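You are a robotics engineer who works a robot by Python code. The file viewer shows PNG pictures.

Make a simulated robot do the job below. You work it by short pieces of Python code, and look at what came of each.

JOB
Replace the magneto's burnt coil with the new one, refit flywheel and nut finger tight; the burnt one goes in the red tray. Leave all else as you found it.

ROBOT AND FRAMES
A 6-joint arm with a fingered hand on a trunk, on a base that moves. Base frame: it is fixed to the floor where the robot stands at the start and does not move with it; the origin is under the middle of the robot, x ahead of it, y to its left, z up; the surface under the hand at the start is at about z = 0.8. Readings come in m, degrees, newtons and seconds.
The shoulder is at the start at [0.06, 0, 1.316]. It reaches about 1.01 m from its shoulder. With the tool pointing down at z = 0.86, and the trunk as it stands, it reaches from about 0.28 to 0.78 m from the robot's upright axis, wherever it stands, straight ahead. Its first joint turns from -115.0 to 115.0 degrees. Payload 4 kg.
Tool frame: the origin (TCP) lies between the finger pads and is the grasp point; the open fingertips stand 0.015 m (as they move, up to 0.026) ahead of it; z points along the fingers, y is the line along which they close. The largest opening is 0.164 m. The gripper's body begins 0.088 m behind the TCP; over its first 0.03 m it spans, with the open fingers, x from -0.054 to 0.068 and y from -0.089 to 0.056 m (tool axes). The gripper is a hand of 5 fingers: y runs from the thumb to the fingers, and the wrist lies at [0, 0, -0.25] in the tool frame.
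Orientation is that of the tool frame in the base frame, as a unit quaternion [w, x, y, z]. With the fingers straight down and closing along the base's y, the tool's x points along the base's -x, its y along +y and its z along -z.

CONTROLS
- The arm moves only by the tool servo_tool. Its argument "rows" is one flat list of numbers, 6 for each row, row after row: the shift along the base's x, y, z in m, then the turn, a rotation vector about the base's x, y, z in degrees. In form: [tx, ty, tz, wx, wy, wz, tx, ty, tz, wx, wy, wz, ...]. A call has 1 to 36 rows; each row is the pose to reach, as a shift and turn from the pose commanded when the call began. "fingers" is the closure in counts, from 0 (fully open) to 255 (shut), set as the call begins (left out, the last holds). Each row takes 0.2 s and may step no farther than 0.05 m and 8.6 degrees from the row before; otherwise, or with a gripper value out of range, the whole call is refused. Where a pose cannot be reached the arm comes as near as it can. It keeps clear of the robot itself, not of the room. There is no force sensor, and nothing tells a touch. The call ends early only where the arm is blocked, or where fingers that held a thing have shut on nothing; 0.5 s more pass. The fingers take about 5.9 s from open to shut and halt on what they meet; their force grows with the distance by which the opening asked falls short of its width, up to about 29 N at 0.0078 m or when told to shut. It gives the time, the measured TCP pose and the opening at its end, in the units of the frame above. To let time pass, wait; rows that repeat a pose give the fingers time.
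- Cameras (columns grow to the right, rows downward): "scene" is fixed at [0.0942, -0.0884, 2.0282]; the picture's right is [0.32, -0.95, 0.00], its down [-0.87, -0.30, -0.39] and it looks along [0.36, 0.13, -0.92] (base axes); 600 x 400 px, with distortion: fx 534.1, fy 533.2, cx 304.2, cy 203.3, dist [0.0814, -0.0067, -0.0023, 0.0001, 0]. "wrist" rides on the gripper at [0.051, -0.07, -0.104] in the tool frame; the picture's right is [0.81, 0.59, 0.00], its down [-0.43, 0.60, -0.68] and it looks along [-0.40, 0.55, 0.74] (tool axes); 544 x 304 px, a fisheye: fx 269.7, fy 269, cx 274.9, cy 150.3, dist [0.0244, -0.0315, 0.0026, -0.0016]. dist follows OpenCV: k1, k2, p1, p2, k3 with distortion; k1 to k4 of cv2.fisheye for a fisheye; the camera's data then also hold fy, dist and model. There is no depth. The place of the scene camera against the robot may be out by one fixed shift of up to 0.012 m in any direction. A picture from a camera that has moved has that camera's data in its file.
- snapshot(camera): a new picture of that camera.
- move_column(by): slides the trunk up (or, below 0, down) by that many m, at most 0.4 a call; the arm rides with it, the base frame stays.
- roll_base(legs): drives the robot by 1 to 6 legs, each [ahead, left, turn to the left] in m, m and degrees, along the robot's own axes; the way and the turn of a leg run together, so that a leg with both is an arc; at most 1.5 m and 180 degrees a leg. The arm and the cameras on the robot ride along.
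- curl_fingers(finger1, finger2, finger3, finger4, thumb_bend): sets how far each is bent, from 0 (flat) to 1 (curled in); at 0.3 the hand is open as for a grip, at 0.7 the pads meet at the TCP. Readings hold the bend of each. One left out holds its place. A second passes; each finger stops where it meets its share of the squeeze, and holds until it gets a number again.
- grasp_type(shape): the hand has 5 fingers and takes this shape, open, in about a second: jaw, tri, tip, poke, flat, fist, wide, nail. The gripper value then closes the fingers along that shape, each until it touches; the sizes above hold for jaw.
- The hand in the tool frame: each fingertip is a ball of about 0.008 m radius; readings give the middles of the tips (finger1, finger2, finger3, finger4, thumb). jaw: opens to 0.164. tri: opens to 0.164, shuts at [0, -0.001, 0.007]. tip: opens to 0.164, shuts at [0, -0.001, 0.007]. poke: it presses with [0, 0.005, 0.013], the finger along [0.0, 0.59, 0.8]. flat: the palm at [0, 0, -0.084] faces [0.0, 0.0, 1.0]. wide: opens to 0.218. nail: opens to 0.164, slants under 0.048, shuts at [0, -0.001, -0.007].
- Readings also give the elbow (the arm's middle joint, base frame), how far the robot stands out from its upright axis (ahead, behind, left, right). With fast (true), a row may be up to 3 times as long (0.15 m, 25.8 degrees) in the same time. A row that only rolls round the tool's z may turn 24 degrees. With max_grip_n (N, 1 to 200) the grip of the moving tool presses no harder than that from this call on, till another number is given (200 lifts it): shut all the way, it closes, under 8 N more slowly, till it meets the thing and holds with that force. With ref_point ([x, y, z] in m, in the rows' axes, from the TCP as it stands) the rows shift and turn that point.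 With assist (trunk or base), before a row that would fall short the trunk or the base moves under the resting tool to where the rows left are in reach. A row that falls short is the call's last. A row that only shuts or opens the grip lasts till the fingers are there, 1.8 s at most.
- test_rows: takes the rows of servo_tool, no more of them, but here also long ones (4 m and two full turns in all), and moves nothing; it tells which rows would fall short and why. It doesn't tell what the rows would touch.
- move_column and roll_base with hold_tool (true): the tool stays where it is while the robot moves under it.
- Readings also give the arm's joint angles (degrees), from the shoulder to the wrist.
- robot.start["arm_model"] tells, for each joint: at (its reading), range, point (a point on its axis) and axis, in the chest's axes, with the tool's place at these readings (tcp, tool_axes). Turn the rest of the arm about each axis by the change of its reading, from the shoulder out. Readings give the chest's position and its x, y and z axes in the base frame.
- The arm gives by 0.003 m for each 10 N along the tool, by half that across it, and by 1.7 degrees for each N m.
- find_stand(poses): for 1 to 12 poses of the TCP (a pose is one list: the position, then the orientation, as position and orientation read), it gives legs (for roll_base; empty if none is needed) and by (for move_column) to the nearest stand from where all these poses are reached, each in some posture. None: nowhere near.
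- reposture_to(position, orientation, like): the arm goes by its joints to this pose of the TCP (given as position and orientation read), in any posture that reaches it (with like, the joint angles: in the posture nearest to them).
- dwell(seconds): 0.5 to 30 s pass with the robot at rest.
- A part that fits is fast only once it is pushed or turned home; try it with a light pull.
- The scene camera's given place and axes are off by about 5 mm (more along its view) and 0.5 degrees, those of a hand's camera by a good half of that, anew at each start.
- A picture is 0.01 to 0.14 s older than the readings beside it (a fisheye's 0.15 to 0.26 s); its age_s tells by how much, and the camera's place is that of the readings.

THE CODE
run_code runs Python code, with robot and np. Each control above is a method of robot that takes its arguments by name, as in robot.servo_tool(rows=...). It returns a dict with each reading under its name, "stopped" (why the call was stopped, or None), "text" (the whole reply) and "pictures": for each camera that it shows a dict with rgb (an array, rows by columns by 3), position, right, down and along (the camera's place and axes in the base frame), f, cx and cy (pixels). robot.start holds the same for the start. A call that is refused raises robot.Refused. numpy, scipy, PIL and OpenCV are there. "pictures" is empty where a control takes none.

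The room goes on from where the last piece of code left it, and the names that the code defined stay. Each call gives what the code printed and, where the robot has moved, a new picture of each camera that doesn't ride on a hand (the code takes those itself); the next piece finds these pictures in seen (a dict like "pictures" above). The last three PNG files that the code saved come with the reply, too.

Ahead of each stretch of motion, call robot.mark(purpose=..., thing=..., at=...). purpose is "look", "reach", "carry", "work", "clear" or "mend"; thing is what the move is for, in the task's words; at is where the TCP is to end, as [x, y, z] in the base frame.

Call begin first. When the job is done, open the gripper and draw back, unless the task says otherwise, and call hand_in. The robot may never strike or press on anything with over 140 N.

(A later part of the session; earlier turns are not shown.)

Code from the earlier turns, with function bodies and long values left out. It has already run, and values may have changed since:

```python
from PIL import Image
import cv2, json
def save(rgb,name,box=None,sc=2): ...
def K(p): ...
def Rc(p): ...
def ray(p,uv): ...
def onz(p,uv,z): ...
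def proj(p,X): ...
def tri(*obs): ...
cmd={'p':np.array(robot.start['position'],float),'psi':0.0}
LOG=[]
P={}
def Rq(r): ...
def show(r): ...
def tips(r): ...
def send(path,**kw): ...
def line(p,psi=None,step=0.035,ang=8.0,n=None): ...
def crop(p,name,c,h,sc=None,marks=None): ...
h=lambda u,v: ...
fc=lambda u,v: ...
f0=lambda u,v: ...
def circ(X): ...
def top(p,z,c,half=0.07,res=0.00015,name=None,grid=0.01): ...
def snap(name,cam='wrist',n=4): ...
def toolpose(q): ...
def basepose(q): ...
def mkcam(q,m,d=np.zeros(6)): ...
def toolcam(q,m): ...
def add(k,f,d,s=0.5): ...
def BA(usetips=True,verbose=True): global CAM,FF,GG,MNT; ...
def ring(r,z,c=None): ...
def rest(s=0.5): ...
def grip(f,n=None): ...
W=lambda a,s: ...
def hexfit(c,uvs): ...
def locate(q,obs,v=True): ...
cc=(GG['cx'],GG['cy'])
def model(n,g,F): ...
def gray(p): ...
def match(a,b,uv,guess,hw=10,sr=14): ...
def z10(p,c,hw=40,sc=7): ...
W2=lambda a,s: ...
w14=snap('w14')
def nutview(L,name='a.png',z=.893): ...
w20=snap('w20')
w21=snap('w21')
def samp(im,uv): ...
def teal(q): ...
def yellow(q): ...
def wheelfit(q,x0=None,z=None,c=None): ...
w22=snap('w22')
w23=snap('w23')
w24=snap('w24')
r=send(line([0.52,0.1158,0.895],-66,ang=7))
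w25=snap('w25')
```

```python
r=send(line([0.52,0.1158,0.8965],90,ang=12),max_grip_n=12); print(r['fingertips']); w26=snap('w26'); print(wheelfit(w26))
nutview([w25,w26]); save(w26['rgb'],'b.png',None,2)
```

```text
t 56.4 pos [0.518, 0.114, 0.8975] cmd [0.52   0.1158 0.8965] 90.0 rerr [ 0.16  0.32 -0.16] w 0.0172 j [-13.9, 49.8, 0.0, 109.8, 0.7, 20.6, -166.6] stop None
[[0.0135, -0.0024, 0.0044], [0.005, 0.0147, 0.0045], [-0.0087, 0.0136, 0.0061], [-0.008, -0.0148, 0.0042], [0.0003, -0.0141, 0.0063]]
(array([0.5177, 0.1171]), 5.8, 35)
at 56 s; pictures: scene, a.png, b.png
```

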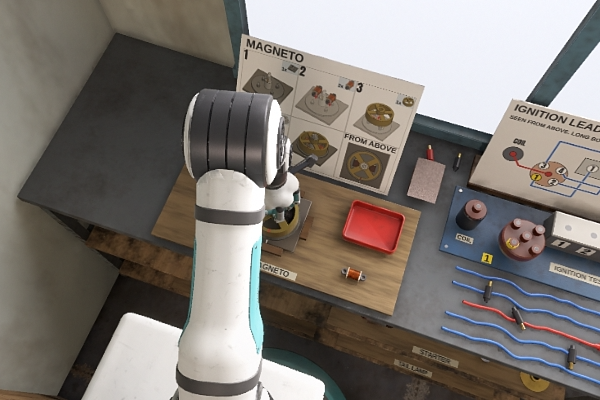

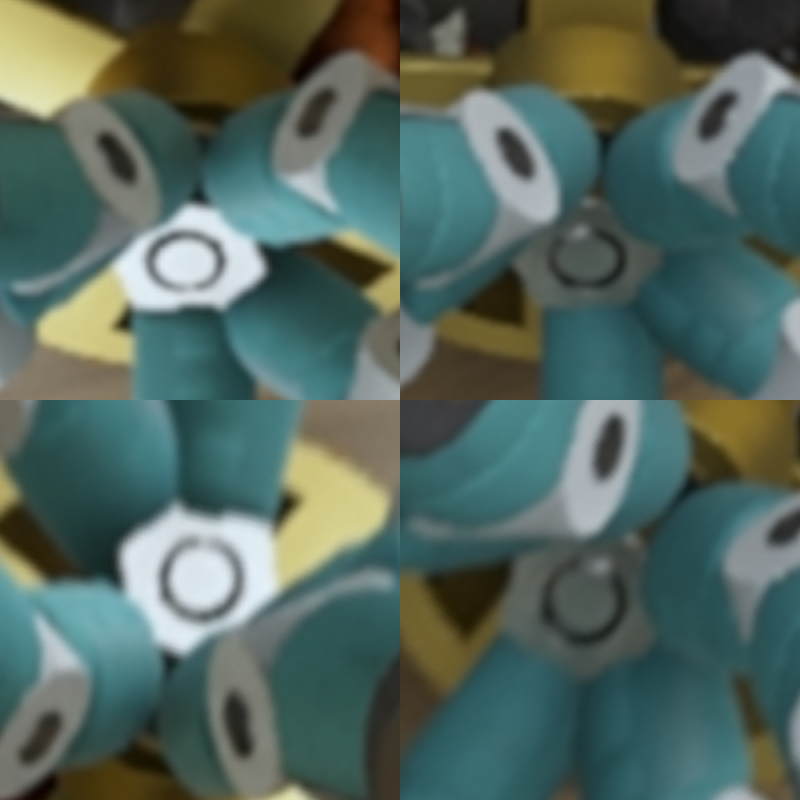

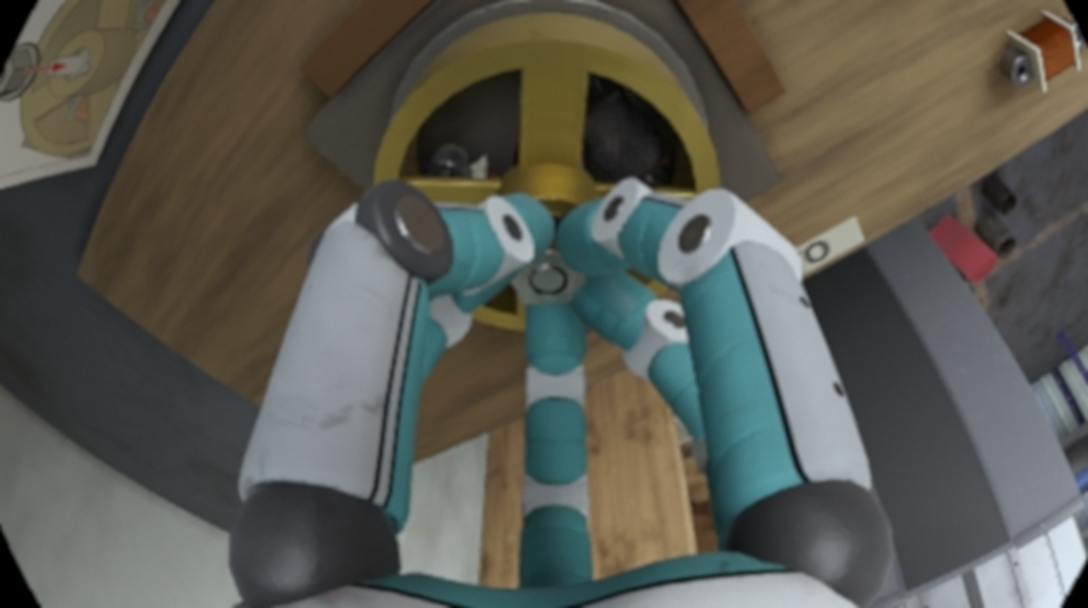

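```python
r=grip(205)
w27=snap('w27')
r=send(line(cmd['p'],-213,ang=23)); w28=snap('w28'); wf=wheelfit(w28); print(wf)
nutview([w27,w28]); 
Image.fromarray(np.hstack([z10(w14,(275,118.3)),z10(w28,(275,118.3))])).save('b.png')
```

```text
t 57.7 pos [0.519, 0.1166, 0.8983] cmd [0.52   0.1158 0.8965] 90.0 rerr [ 0.08  0.24 -0.16] w 0.0337 j [-14.1, 49.9, 0.0, 109.8, 0.5, 20.5, -166.2] stop None
[[0.0235, -0.0064, 0.0054], [0.0128, 0.0195, 0.006], [-0.0137, 0.02, 0.0059], [-0.0217, -0.0082, 0.0064], [-0.0008, -0.0238, 0.0058]] [0.62, 0.62, 0.62, 0.62, 0.62]
t 61.2 pos [0.5187, 0.116, 0.8965] cmd [0.52   0.1158 0.8965] -213.0 rerr [-0.11  0.03 -0.13] w 0.0337 j [-14.2, 49.7, 0.0, 110.1, -0.1, 20.1, 137.5] stop None
(array([0.5179, 0.1172]), 3.2, 26)
at 61 s; pictures: scene, a.png, b.png
```

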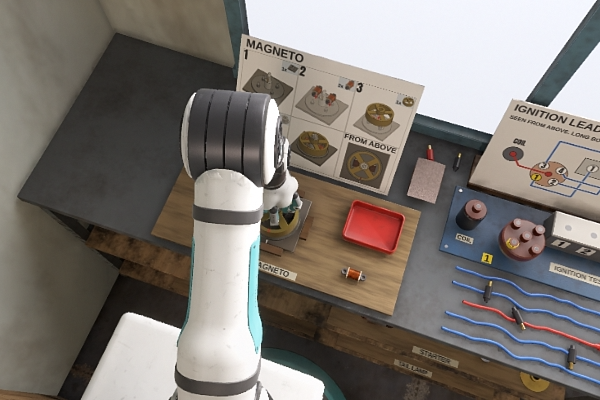

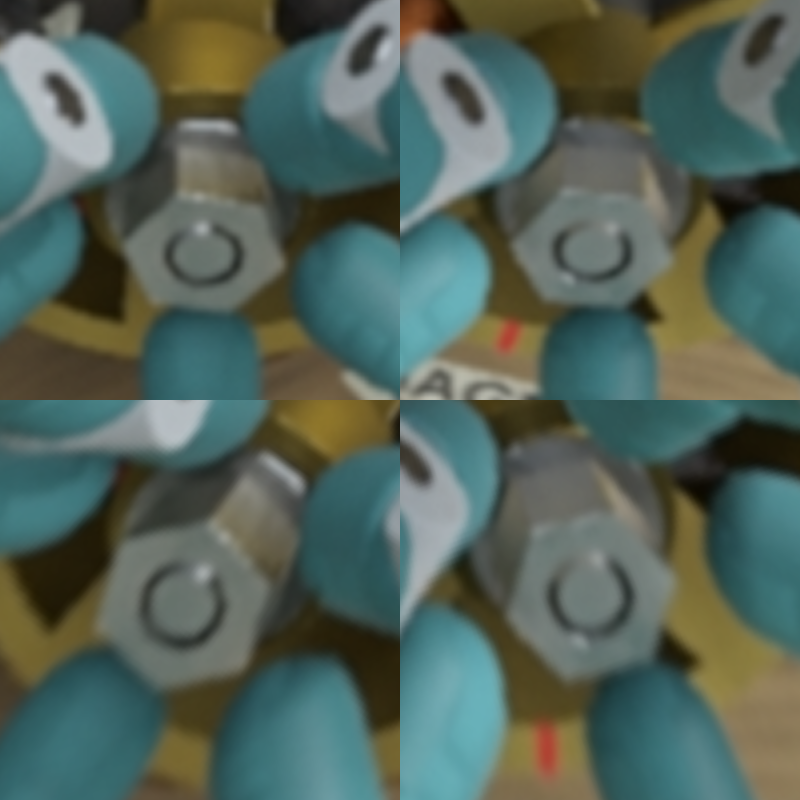

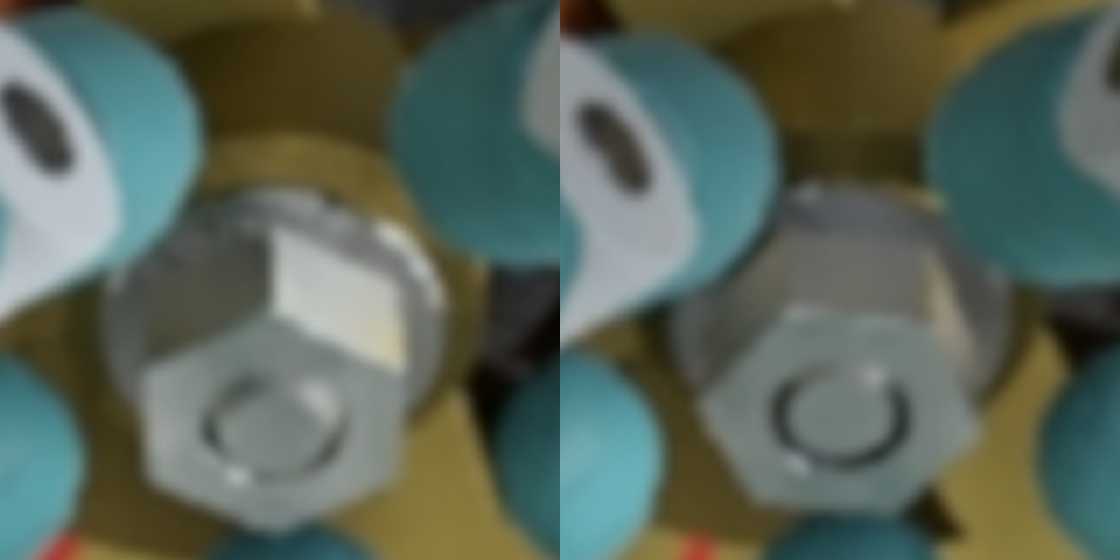

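```python
robot.mark(purpose='work',thing='flywheel nut',at=[0.5173,0.116,0.899])
r=grip(255,8); w29=snap('w29')
r=send(line([0.52,0.1158,0.8995],-153,ang=8)); print(r['fingertips']); w30=snap('w30'); print(wheelfit(w30))
nutview([w29,w30]); 
Image.fromarray(np.hstack([z10(w29,(275,112)),z10(w30,(275,112))])).save('b.png')
```

```text
t 62.7 pos [0.5186, 0.1157, 0.8963] cmd [0.52   0.1158 0.8965] -213.0 rerr [-0.25 -0.04  0.01] w 0.0172 j [-14.2, 49.7, 0.0, 110.1, -0.4, 20.1, 137.6] stop None
[[0.0144, -0.0054, 0.0056], [0.0093, 0.0118, 0.0059], [-0.0097, 0.0134, 0.0067], [-0.0156, -0.0055, 0.0069], [0.0002, -0.0157, 0.006]] [0.67, 0.67, 0.66, 0.66, 0.66]
t 64.7 pos [0.5188, 0.1159, 0.8988] cmd [0.52   0.1158 0.8995] -153.0 rerr [-0.22 -0.05  0.18] w 0.0168 j [-14.3, 49.5, 0.0, 110.2, -0.6, 20.2, 77.8] stop None
[[0.0144, -0.0054, 0.0056], [0.0085, 0.0119, 0.0061], [-0.0097, 0.0134, 0.0067], [-0.0154, -0.0051, 0.0075], [0.0002, -0.0157, 0.006]]
(array([0.5173, 0.1151]), 7.9, 29)
at 65 s; pictures: scene, a.png, b.png
```

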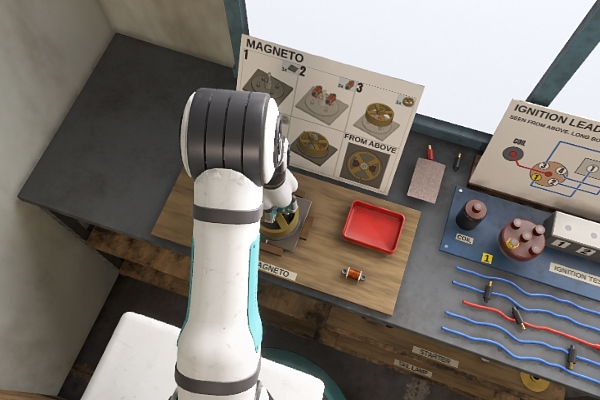

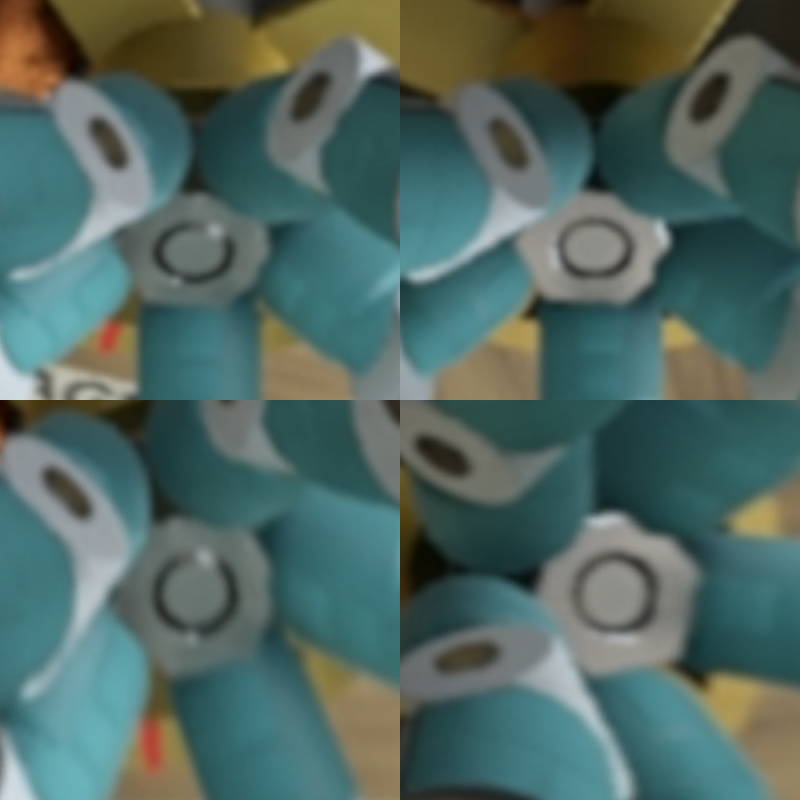

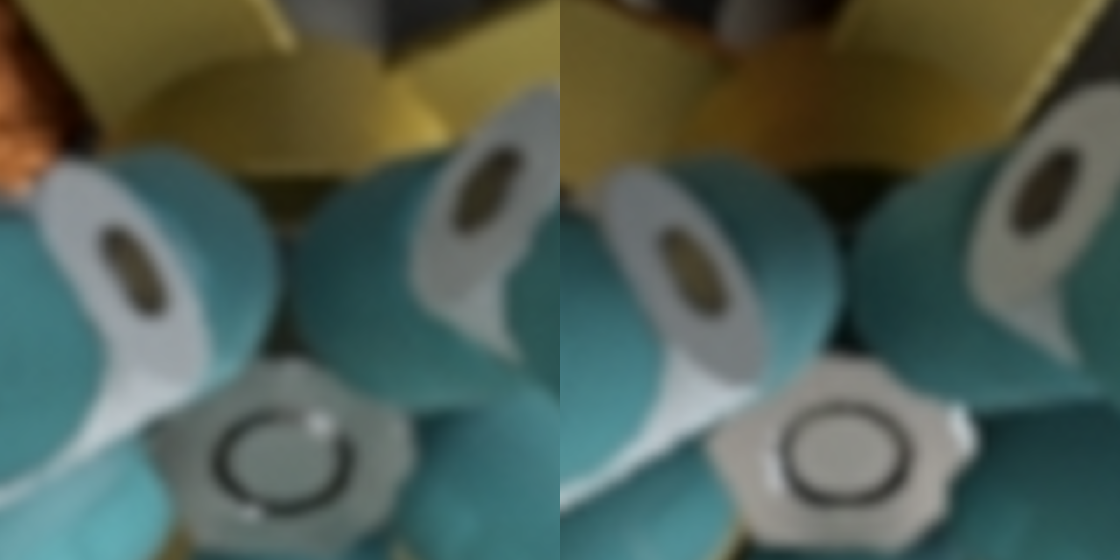

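```python
def strip(q,u=276,hw=30,v0=0,v1=160,sc=6):
    M=np.array([[1/sc,0,u-hw],[0,1/sc,v0]]); a=q['rgb'].astype(float); a=255*(a/255)**.7
    return cv2.warpAffine(np.clip(a,0,255).astype(np.uint8),M,(2*hw*sc,(v1-v0)*sc),flags=cv2.INTER_CUBIC|cv2.WARP_INVERSE_MAP)
Image.fromarray(np.hstack([strip(q) for q in (w14,w28,w20,w30)])).save('a.png')
top(mkcam(w30,MNT),.817,cc,.11,.00022,name='c.png');
```

```text
at 65 s; pictures: a.png, c.png
```

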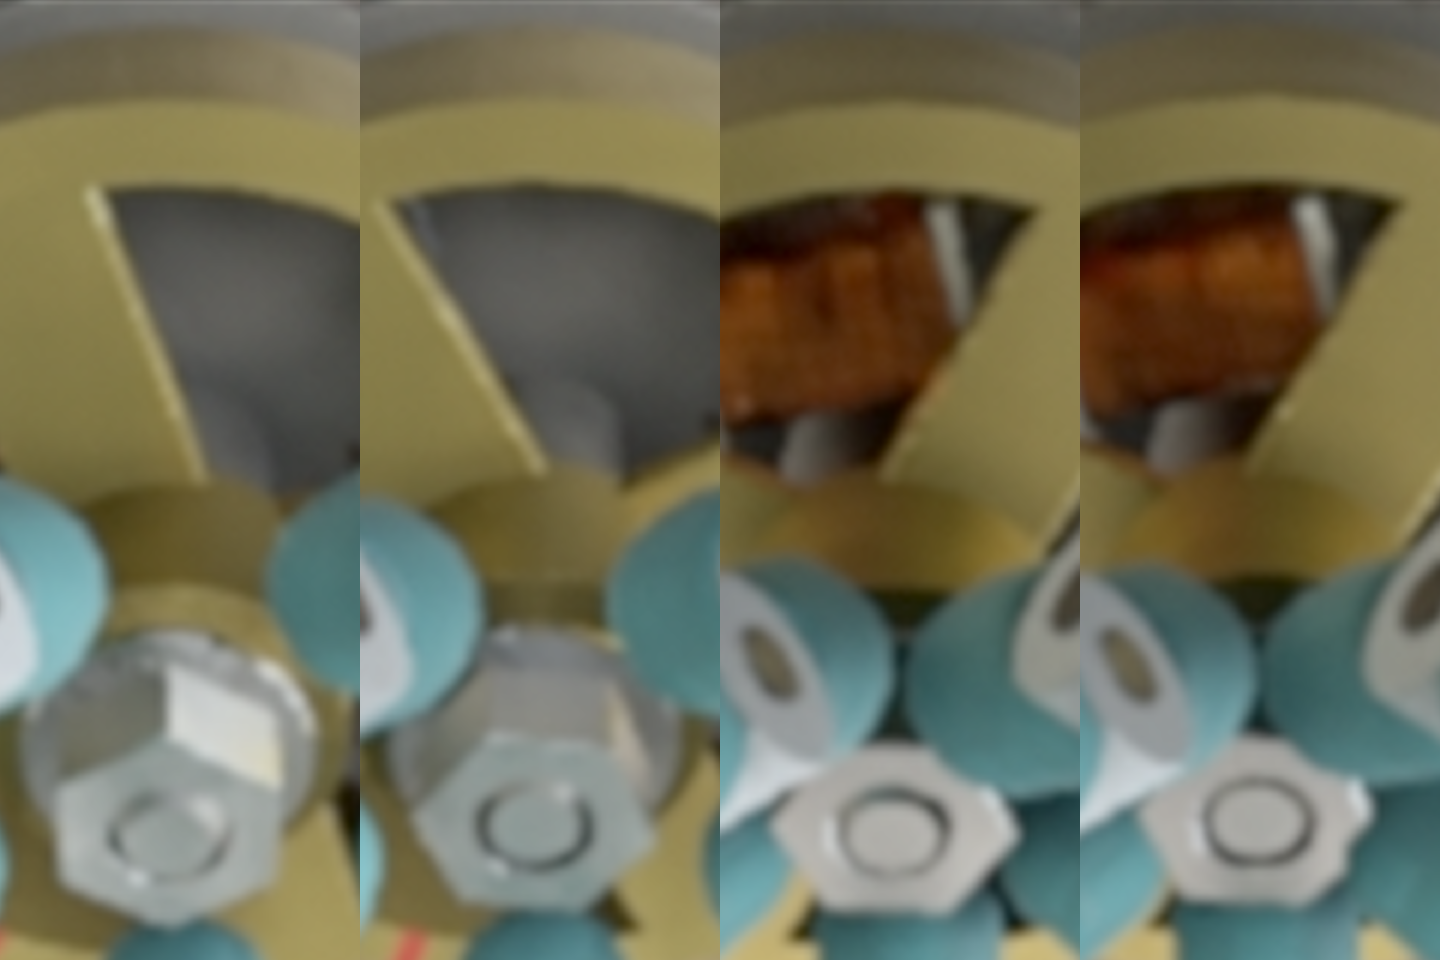

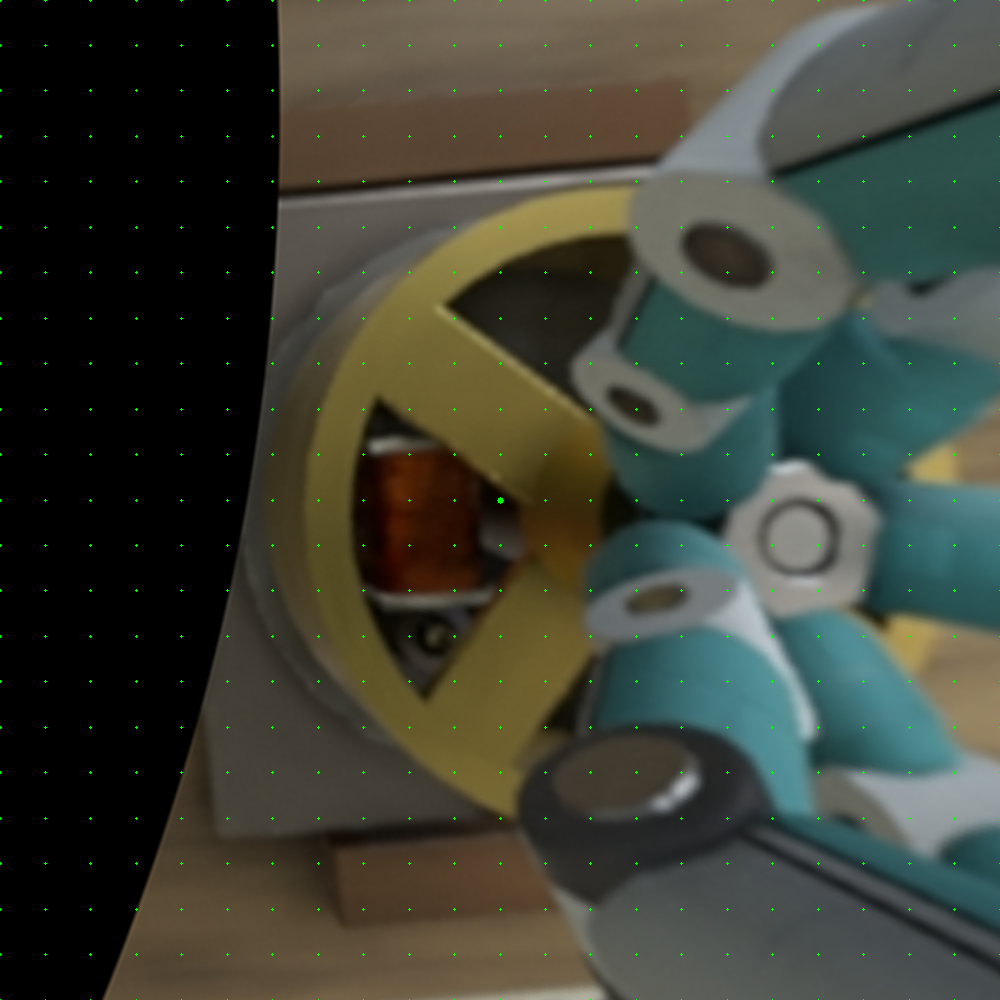

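```python
def look(name):
    r=robot.dwell(seconds=0.5); LOG.append((dict(cmd),r)); show(r); return snap(name)
r=send(line([0.52,0.1158,0.8995],90,ang=15)); print(r['fingertips']); w31=look('w31'); print(wheelfit(w31))
Image.fromarray(np.hstack([strip(q) for q in (w26,w27,w31)])).save('a.png')
```

```text
t 68.4 pos [0.5174, 0.1158, 0.8994] cmd [0.52   0.1158 0.8995] 90.0 rerr [0.16 0.16 0.08] w 0.0167 j [-14.1, 49.4, 0.0, 110.3, 0.4, 20.3, -166.3] stop None
[[0.0144, -0.0054, 0.0056], [0.0085, 0.0119, 0.0061], [-0.0097, 0.0134, 0.0067], [-0.0154, -0.0051, 0.0075], [0.0002, -0.0157, 0.006]]
t 68.9 pos [0.5174, 0.1159, 0.8994] cmd [0.52   0.1158 0.8995] 90.0 rerr [-0.08  0.24  0.16] w 0.0167 j [-14.2, 49.4, 0.0, 110.2, 0.1, 20.5, -166.1] stop None
(array([0.5178, 0.1174]), 3.8, 34)
at 69 s; pictures: scene, a.png
```

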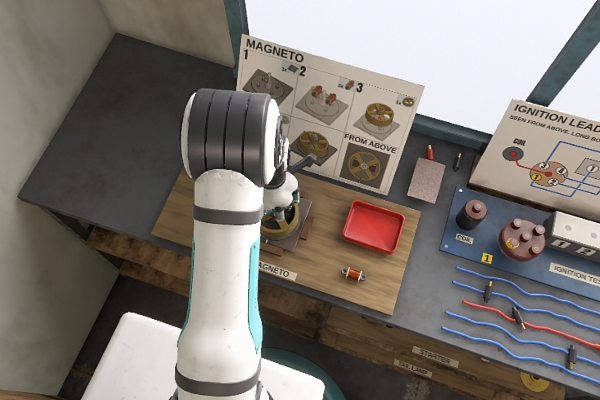

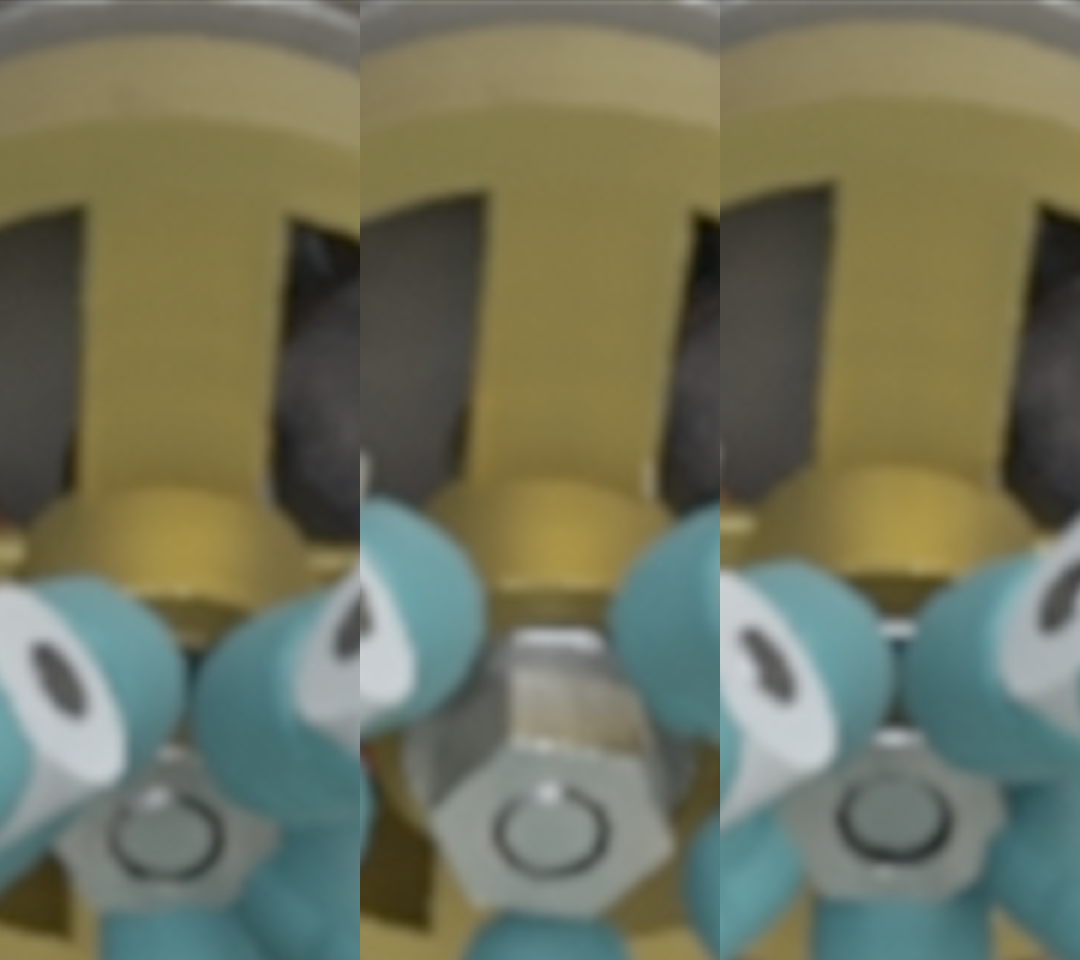

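```python
r=send(line([0.52,0.1158,0.9025],90,n=2)); print(r['fingertips']); w32=look('w32')
Image.fromarray(np.hstack([strip(q) for q in (w31,w32)])).save('a.png')
```

```text
t 69.3 pos [0.5174, 0.1159, 0.8996] cmd [0.52   0.1158 0.9025] 90.0 rerr [-0.16  0.32  0.16] w 0.0168 j [-14.2, 49.3, 0.0, 110.2, 0.0, 20.5, -166.1] stop None
[[0.0144, -0.0054, 0.0056], [0.0085, 0.0119, 0.0061], [-0.0097, 0.0134, 0.0067], [-0.0154, -0.0051, 0.0075], [0.0002, -0.0157, 0.006]]
t 69.8 pos [0.5174, 0.1159, 0.8996] cmd [0.52   0.1158 0.9025] 90.0 rerr [-0.08  0.24  0.16] w 0.0168 j [-14.2, 49.3, 0.0, 110.3, 0.0, 20.5, -166.1] stop None
at 70 s; pictures: scene, a.png
```

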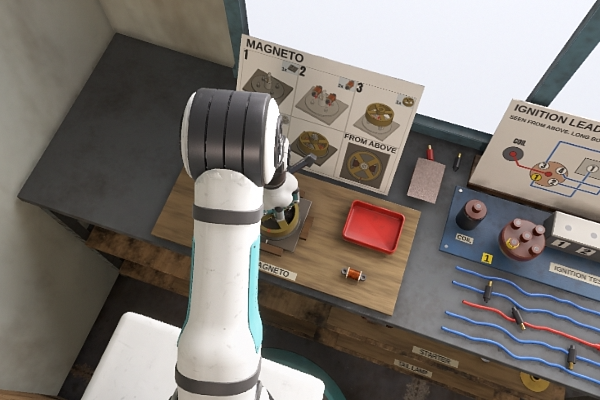

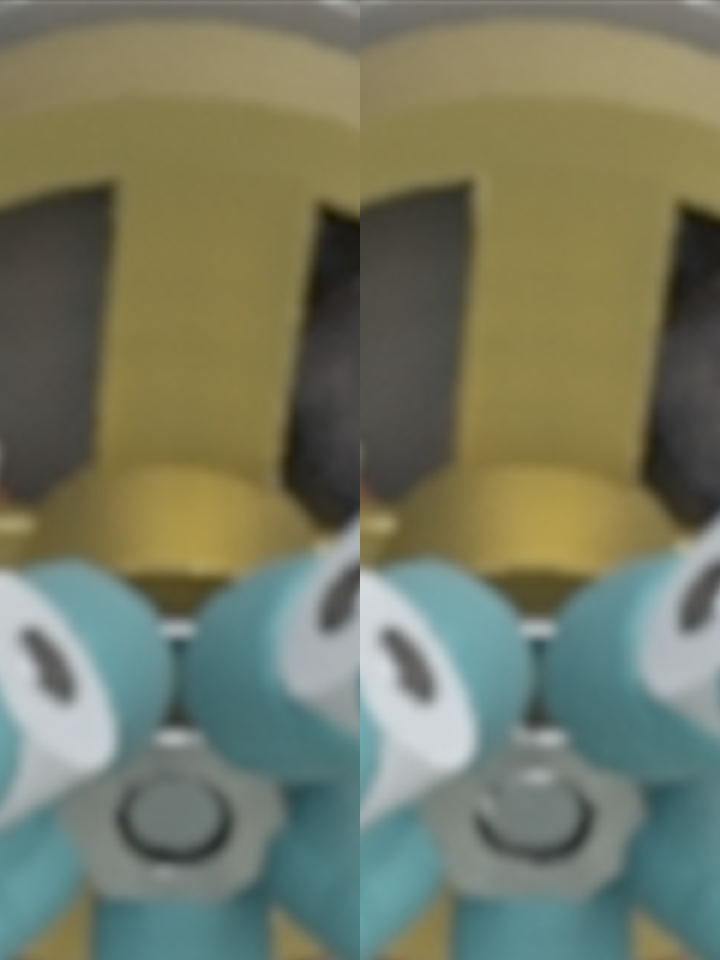

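```python
def stroke(z,name):
    robot.mark(purpose='work',thing='flywheel nut',at=[0.5175,0.116,z+.003])
    send(line(cmd['p']),fingers=205)
    send(line([0.52,0.1162,z],-210,ang=23.5))
    send(line(cmd['p']),fingers=255,max_grip_n=8); a=snap(name+'a')
    r=send(line([0.52,0.1162,z+.004],90,ang=20)); print(r['fingertips']); b=look(name)
    Image.fromarray(np.hstack([strip(q) for q in (w29,a,w31,b)])).save('a.png'); return b
w33=stroke(0.8972,'w33')
```

```text
t 71.1 pos [0.518, 0.117, 0.903] cmd [0.52   0.1158 0.9025] 90.0 rerr [-0.08  0.08  0.16] w 0.0325 j [-14.1, 48.9, 0.0, 110.4, 0.3, 20.7, -166.2] stop None
t 74.2 pos [0.5179, 0.1155, 0.898] cmd [0.52   0.1162 0.8972] -210.0 rerr [ 0.03  0.11 -0.27] w 0.0327 j [-14.1, 49.6, 0.0, 110.1, 0.0, 20.3, 134.3] stop None
t 75.7 pos [0.5179, 0.1165, 0.8976] cmd [0.52   0.1162 0.8972] -210.0 rerr [-0.11  0.03 -0.02] w 0.016 j [-14.2, 49.7, 0.0, 110.0, -0.1, 20.3, 134.3] stop None
t 79.1 pos [0.5188, 0.1161, 0.8992] cmd [0.52   0.1162 0.9012] 90.0 rerr [-0.32  0.    0.16] w 0.0161 j [-14.4, 49.3, 0.0, 110.2, -1.0, 20.6, -164.7] stop None
[[0.0141, -0.0044, 0.0059], [0.0087, 0.0128, 0.0063], [-0.0096, 0.0128, 0.0061], [-0.0156, -0.005, 0.0073], [-0.0004, -0.0159, 0.0062]]
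t 79.6 pos [0.5186, 0.1162, 0.8991] cmd [0.52   0.1162 0.9012] 90.0 rerr [-0.41  0.08  0.  ] w 0.0162 j [-14.4, 49.3, 0.0, 110.2, -1.0, 20.5, -164.5] stop None
at 80 s; pictures: scene, a.png
```

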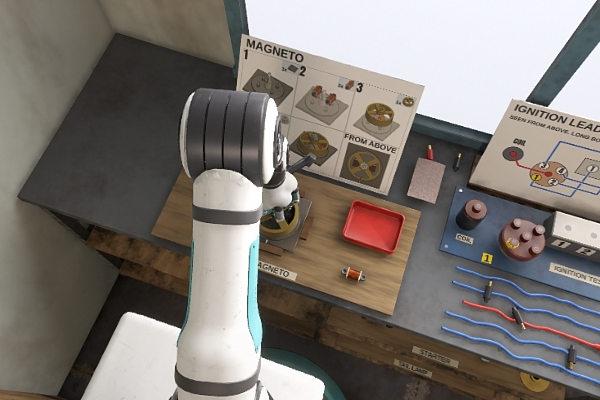

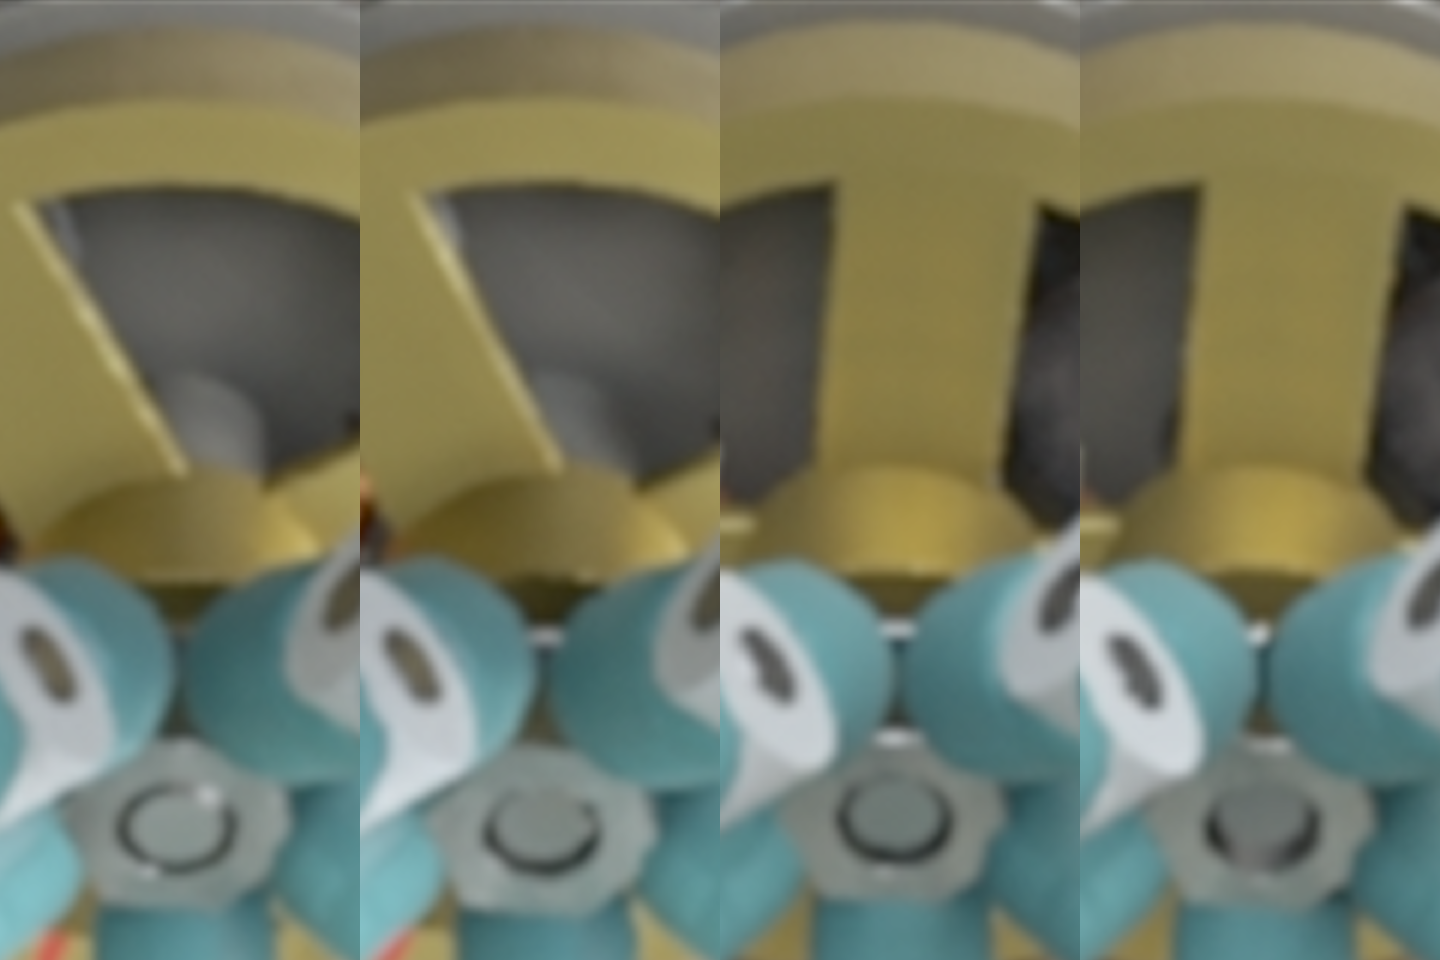

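```python
def rise(q,ref):
    a,b,m=match(ref,q,(276,86),(276,84),12,8); a2,b2,m2=match(ref,q,(275,141),(275,141),13,6)
    return round(((b2[1]-a2[1])-(b[1]-a[1]))/1.25,2),round(m,2),round(m2,2)
print(rise(w33,w31)); last=rise(w33,w31)[0]; z=0.8972; NS=3
for i in range(2):
    z+=0.0008; q=stroke(z,'w%d'%(34+i)); NS+=1; d=rise(q,w31); print('rise',d)
    if d[0]-last>1.5 or d[0]-last<0.3: break
    last=d[0]
```

```text
(0.8, 1.0, 0.9)
t 81.0 pos [0.5182, 0.1168, 0.9011] cmd [0.52   0.1162 0.9012] 90.0 rerr [-0.4   0.08 -0.4 ] w 0.0319 j [-14.4, 49.1, 0.0, 110.2, -0.7, 20.7, -164.7] stop None
t 84.1 pos [0.5174, 0.1164, 0.8984] cmd [0.52   0.1162 0.898 ] -210.0 rerr [-0.05  0.25 -0.13] w 0.0319 j [-14.1, 49.7, 0.0, 109.9, 0.2, 20.5, 134.1] stop None
t 85.6 pos [0.5193, 0.1165, 0.8996] cmd [0.52   0.1162 0.898 ] -210.0 rerr [-0.22  0.06  0.09] w 0.0161 j [-14.2, 49.5, 0.0, 110.0, -0.2, 20.5, 134.3] stop None
t 89.2 pos [0.518, 0.1165, 0.9013] cmd [0.52   0.1162 0.902 ] 90.0 rerr [-0.   -0.    0.49] w 0.0159 j [-14.2, 49.1, 0.0, 110.4, 0.0, 20.4, -166.3] stop None
[[0.0149, -0.0045, 0.0065], [0.0092, 0.0125, 0.0055], [-0.0097, 0.0127, 0.0066], [-0.016, -0.0052, 0.0068], [0.0004, -0.0154, 0.0068]]
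t 89.7 pos [0.5181, 0.1165, 0.9012] cmd [0.52   0.1162 0.902 ] 90.0 rerr [-0.16  0.    0.49] w 0.0166 j [-14.3, 49.2, 0.0, 110.2, -0.5, 20.6, -165.7] stop None
rise (1.6, 0.97, 0.84)
t 91.2 pos [0.5177, 0.1168, 0.9021] cmd [0.52   0.1162 0.902 ] 90.0 rerr [-0.08  0.08  0.16] w 0.0318 j [-14.2, 49.0, 0.0, 110.3, -0.1, 20.6, -165.8] stop None
t 94.3 pos [0.5184, 0.1166, 0.8993] cmd [0.52   0.1162 0.8988] -210.0 rerr [ 0.06  0.22 -0.38] w 0.032 j [-14.2, 49.4, 0.0, 110.0, 0.3, 20.7, 134.2] stop None
t 95.8 pos [0.5187, 0.1176, 0.9003] cmd [0.52   0.1162 0.8988] -210.0 rerr [-0.14 -0.08  0.09] w 0.0156 j [-14.2, 49.3, 0.0, 110.1, -0.1, 20.6, 134.3] stop None
t 99.7 pos [0.5188, 0.1171, 0.9037] cmd [0.52   0.1162 0.9028] 90.0 rerr [-0.24  0.08  0.08] w 0.0153 j [-14.2, 48.8, 0.0, 110.4, -0.3, 20.8, -165.6] stop None
[[0.0142, -0.0043, 0.0057], [0.009, 0.0114, 0.006], [-0.0085, 0.0136, 0.0057], [-0.0157, -0.0056, 0.0067], [0.0001, -0.0152, 0.0072]]
t 100.2 pos [0.5188, 0.1171, 0.9037] cmd [0.52   0.1162 0.9028] 90.0 rerr [-0.24  0.08  0.08] w 0.0153 j [-14.3, 48.9, 0.0, 110.4, -0.4, 20.8, -165.4] stop None
rise (3.1, 0.94, 0.75)
at 100 s; pictures: scene, a.png
```

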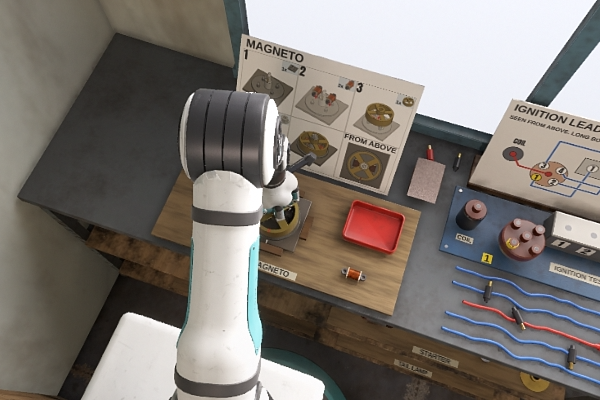

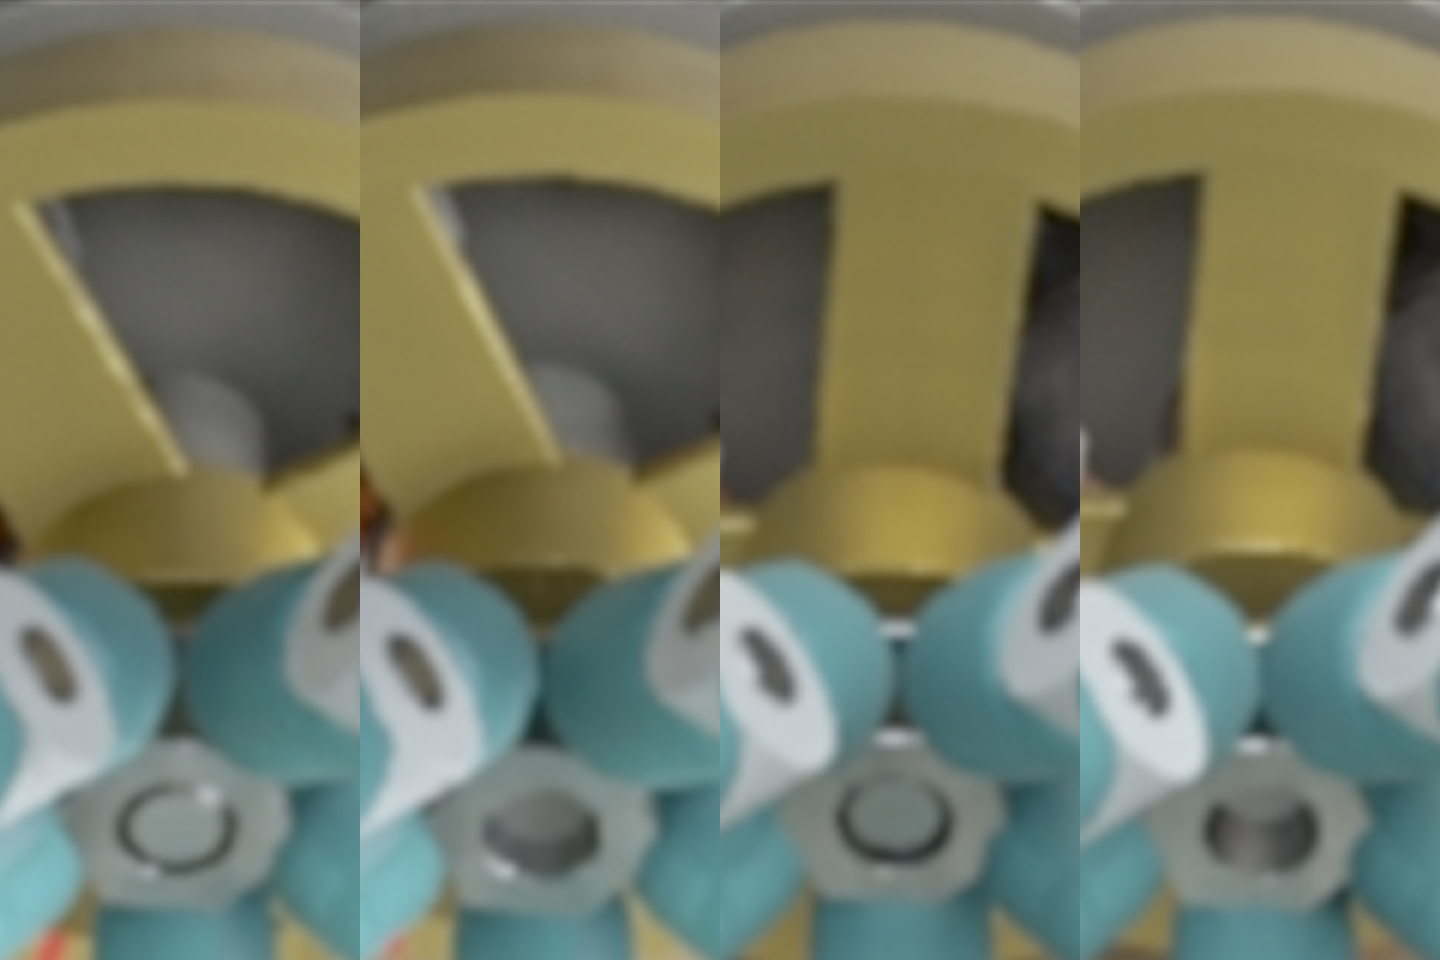

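```python
robot.mark(purpose='carry',thing='flywheel nut',at=[0.45,0.0,0.83])
r=send(line([0.52,0.1162,0.908],90,n=3)); w36=snap('w36')
Image.fromarray(np.hstack([strip(q) for q in (P['w35'],w36)])).save('a.png')
save(w36['rgb'],'b.png')
```

```text
t 101.2 pos [0.5185, 0.1179, 0.9098] cmd [0.52   0.1162 0.908 ] 90.0 rerr [-0.24  0.08  0.08] w 0.0154 j [-14.2, 48.1, 0.0, 110.6, -0.2, 21.3, -165.6] stop None
at 101 s; pictures: scene, a.png, b.png
```

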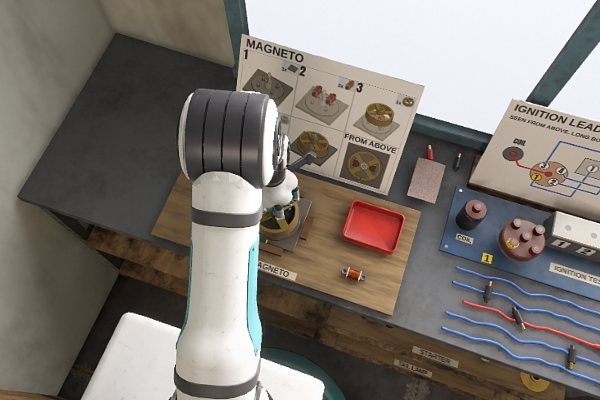

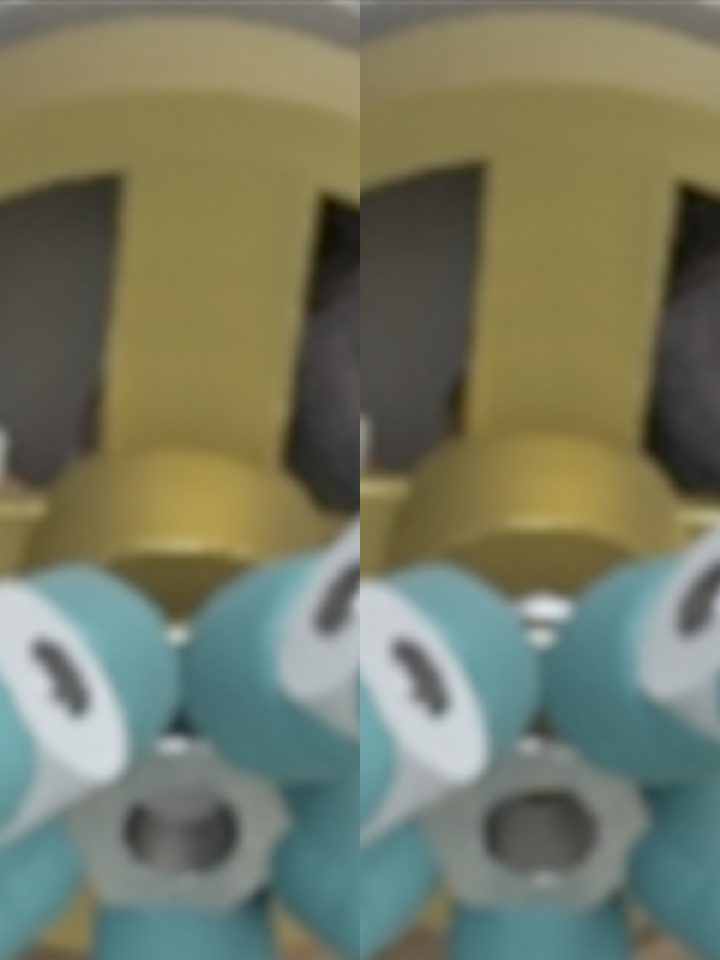

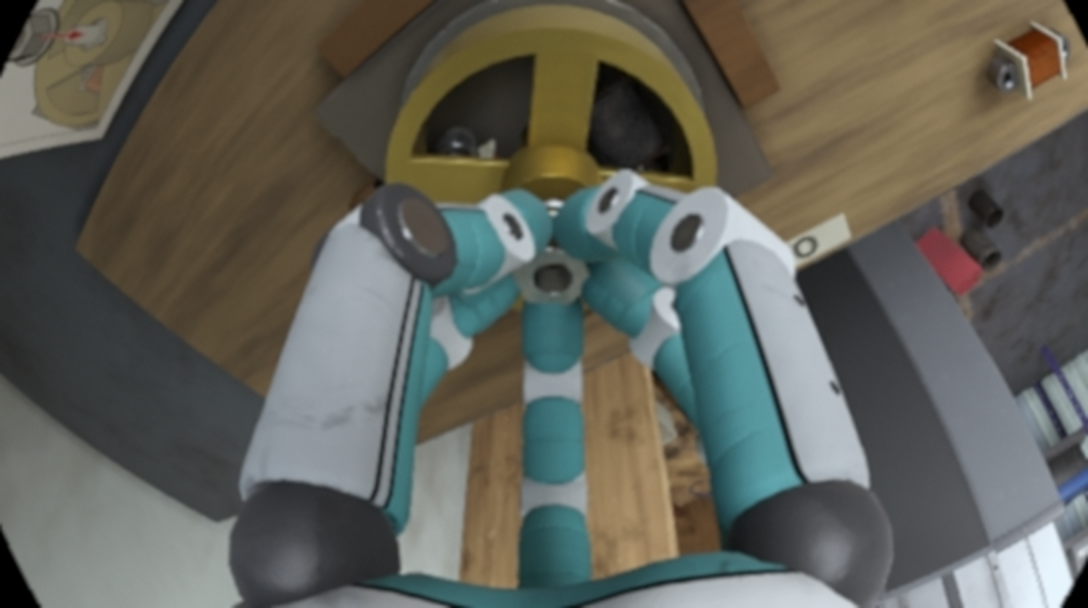

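```python
from scipy.interpolate import PchipInterpolator
def via(pts,v=0.03,ang=7.5,v0=0.006,v1=0.004,acc=0.008,rad=0.02):
    Q=np.array([[*cmd['p'],cmd['psi']]]+[list(p) for p in pts],float); D=[Q[0]]
    for i in range(1,len(Q)-1):
        a,b=Q[i-1]-Q[i],Q[i+1]-Q[i]; la,lb=np.linalg.norm(a[:3]),np.linalg.norm(b[:3]); A=Q[i]+a*min(.5,rad/la); B=Q[i]+b*min(.5,rad/lb)
        D+=[(1-t)**2*A+2*t*(1-t)*Q[i]+t*t*B for t in np.linspace(0,1,12)]
    D=np.array(D+[Q[-1]]); dd=np.diff(D,axis=0); s=np.r_[0,np.cumsum(np.maximum(np.linalg.norm(dd[:,:3],axis=1),np.abs(dd[:,3])*v/ang)+1e-9)]; L=s[-1]
    S=[0.]
    while S[-1]<L: x=S[-1]; S.append(x+min(v,np.sqrt(v0**2+2*acc*x),max(v1,np.sqrt(v1**2+2*acc*max(L-x,0))-acc)))
    S=np.array(S[1:])*L/S[-1]; return [np.array([np.interp(x,s,D[:,k]) for k in range(4)]) for x in S]
NUT=np.array([0.442,0.245])
robot.mark(purpose='carry',thing='flywheel nut',at=[0.44,0.245,0.828])
path=via([[0.52,0.1162,0.94,90],[*NUT,0.93,90],[*NUT,0.8275,90]],v1=0.003,acc=0.005); print(len(path))
r=send(path); print(r['fingertips']); w37=look('w37'); save(w37['rgb'],'a.png')
Image.fromarray(np.hstack([z10(w36,(275,125)),z10(w37,(275,125))])).save('b.png')
```

```text
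17
t 102.6 pos [0.489, 0.1644, 0.9372] cmd [0.442  0.245  0.8275] 90.0 rerr [-0.32  0.    0.08] w 0.0 j [-21.0, 43.0, 0.0, 114.8, -0.5, 22.2, -158.6] stop stopped in row 6: the held thing left the tool; the commanded pose is now the measured one
time_s: 102.6
position: [0.489, 0.1644, 0.9372]
orientation: [0.002, 0.708, -0.707, 0.002]
width: 0.0
shape: jaw
bend: [0.67, 0.67, 0.67, 0.67, 0.7]
fingertips: [[0.0106, -0.0023, 0.0089], [0.0056, 0.0093, 0.0078], [-0.0067, 0.0096, 0.0091], [-0.0125, -0.0034, 0.0084], [0.0, -0.009, 0.008]]
joint angles: [-21.0, 43.0, 0.0, 114.8, -0.5, 22.2, -158.6]
elbow: [0.311, 0.0949, 1.5474]
joints allow a turn about the tool's z of: [330.0, -10.0]
trunk travel left (down, up): [-0.844, 0.146]
robot x, y, heading: [-0.0011, -0.0038, -0.0]
stands out: [0.585, 0.308, 0.309, 0.308]
chest position: [0.0017, 0.0028, 1.316]
chest axes: [[1.0, -0.0001, -0.0013], [0.0001, 1.0, -0.002], [0.0013, 0.002, 1.0]]
stopped in row 6: the held thing left the tool; the commanded pose is now the measured one
[[0.0106, -0.0023, 0.0089], [0.0056, 0.0093, 0.0078], [-0.0067, 0.0096, 0.0091], [-0.0125, -0.0034, 0.0084], [0.0, -0.009, 0.008]]
t 103.1 pos [0.4893, 0.1641, 0.9372] cmd [0.442  0.245  0.8275] 90.0 rerr [-0.24  0.08  0.08] w 0.0 j [-20.9, 43.0, 0.0, 114.8, -0.2, 22.2, -159.0] stop None
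at 103 s; pictures: scene, a.png, b.png
```

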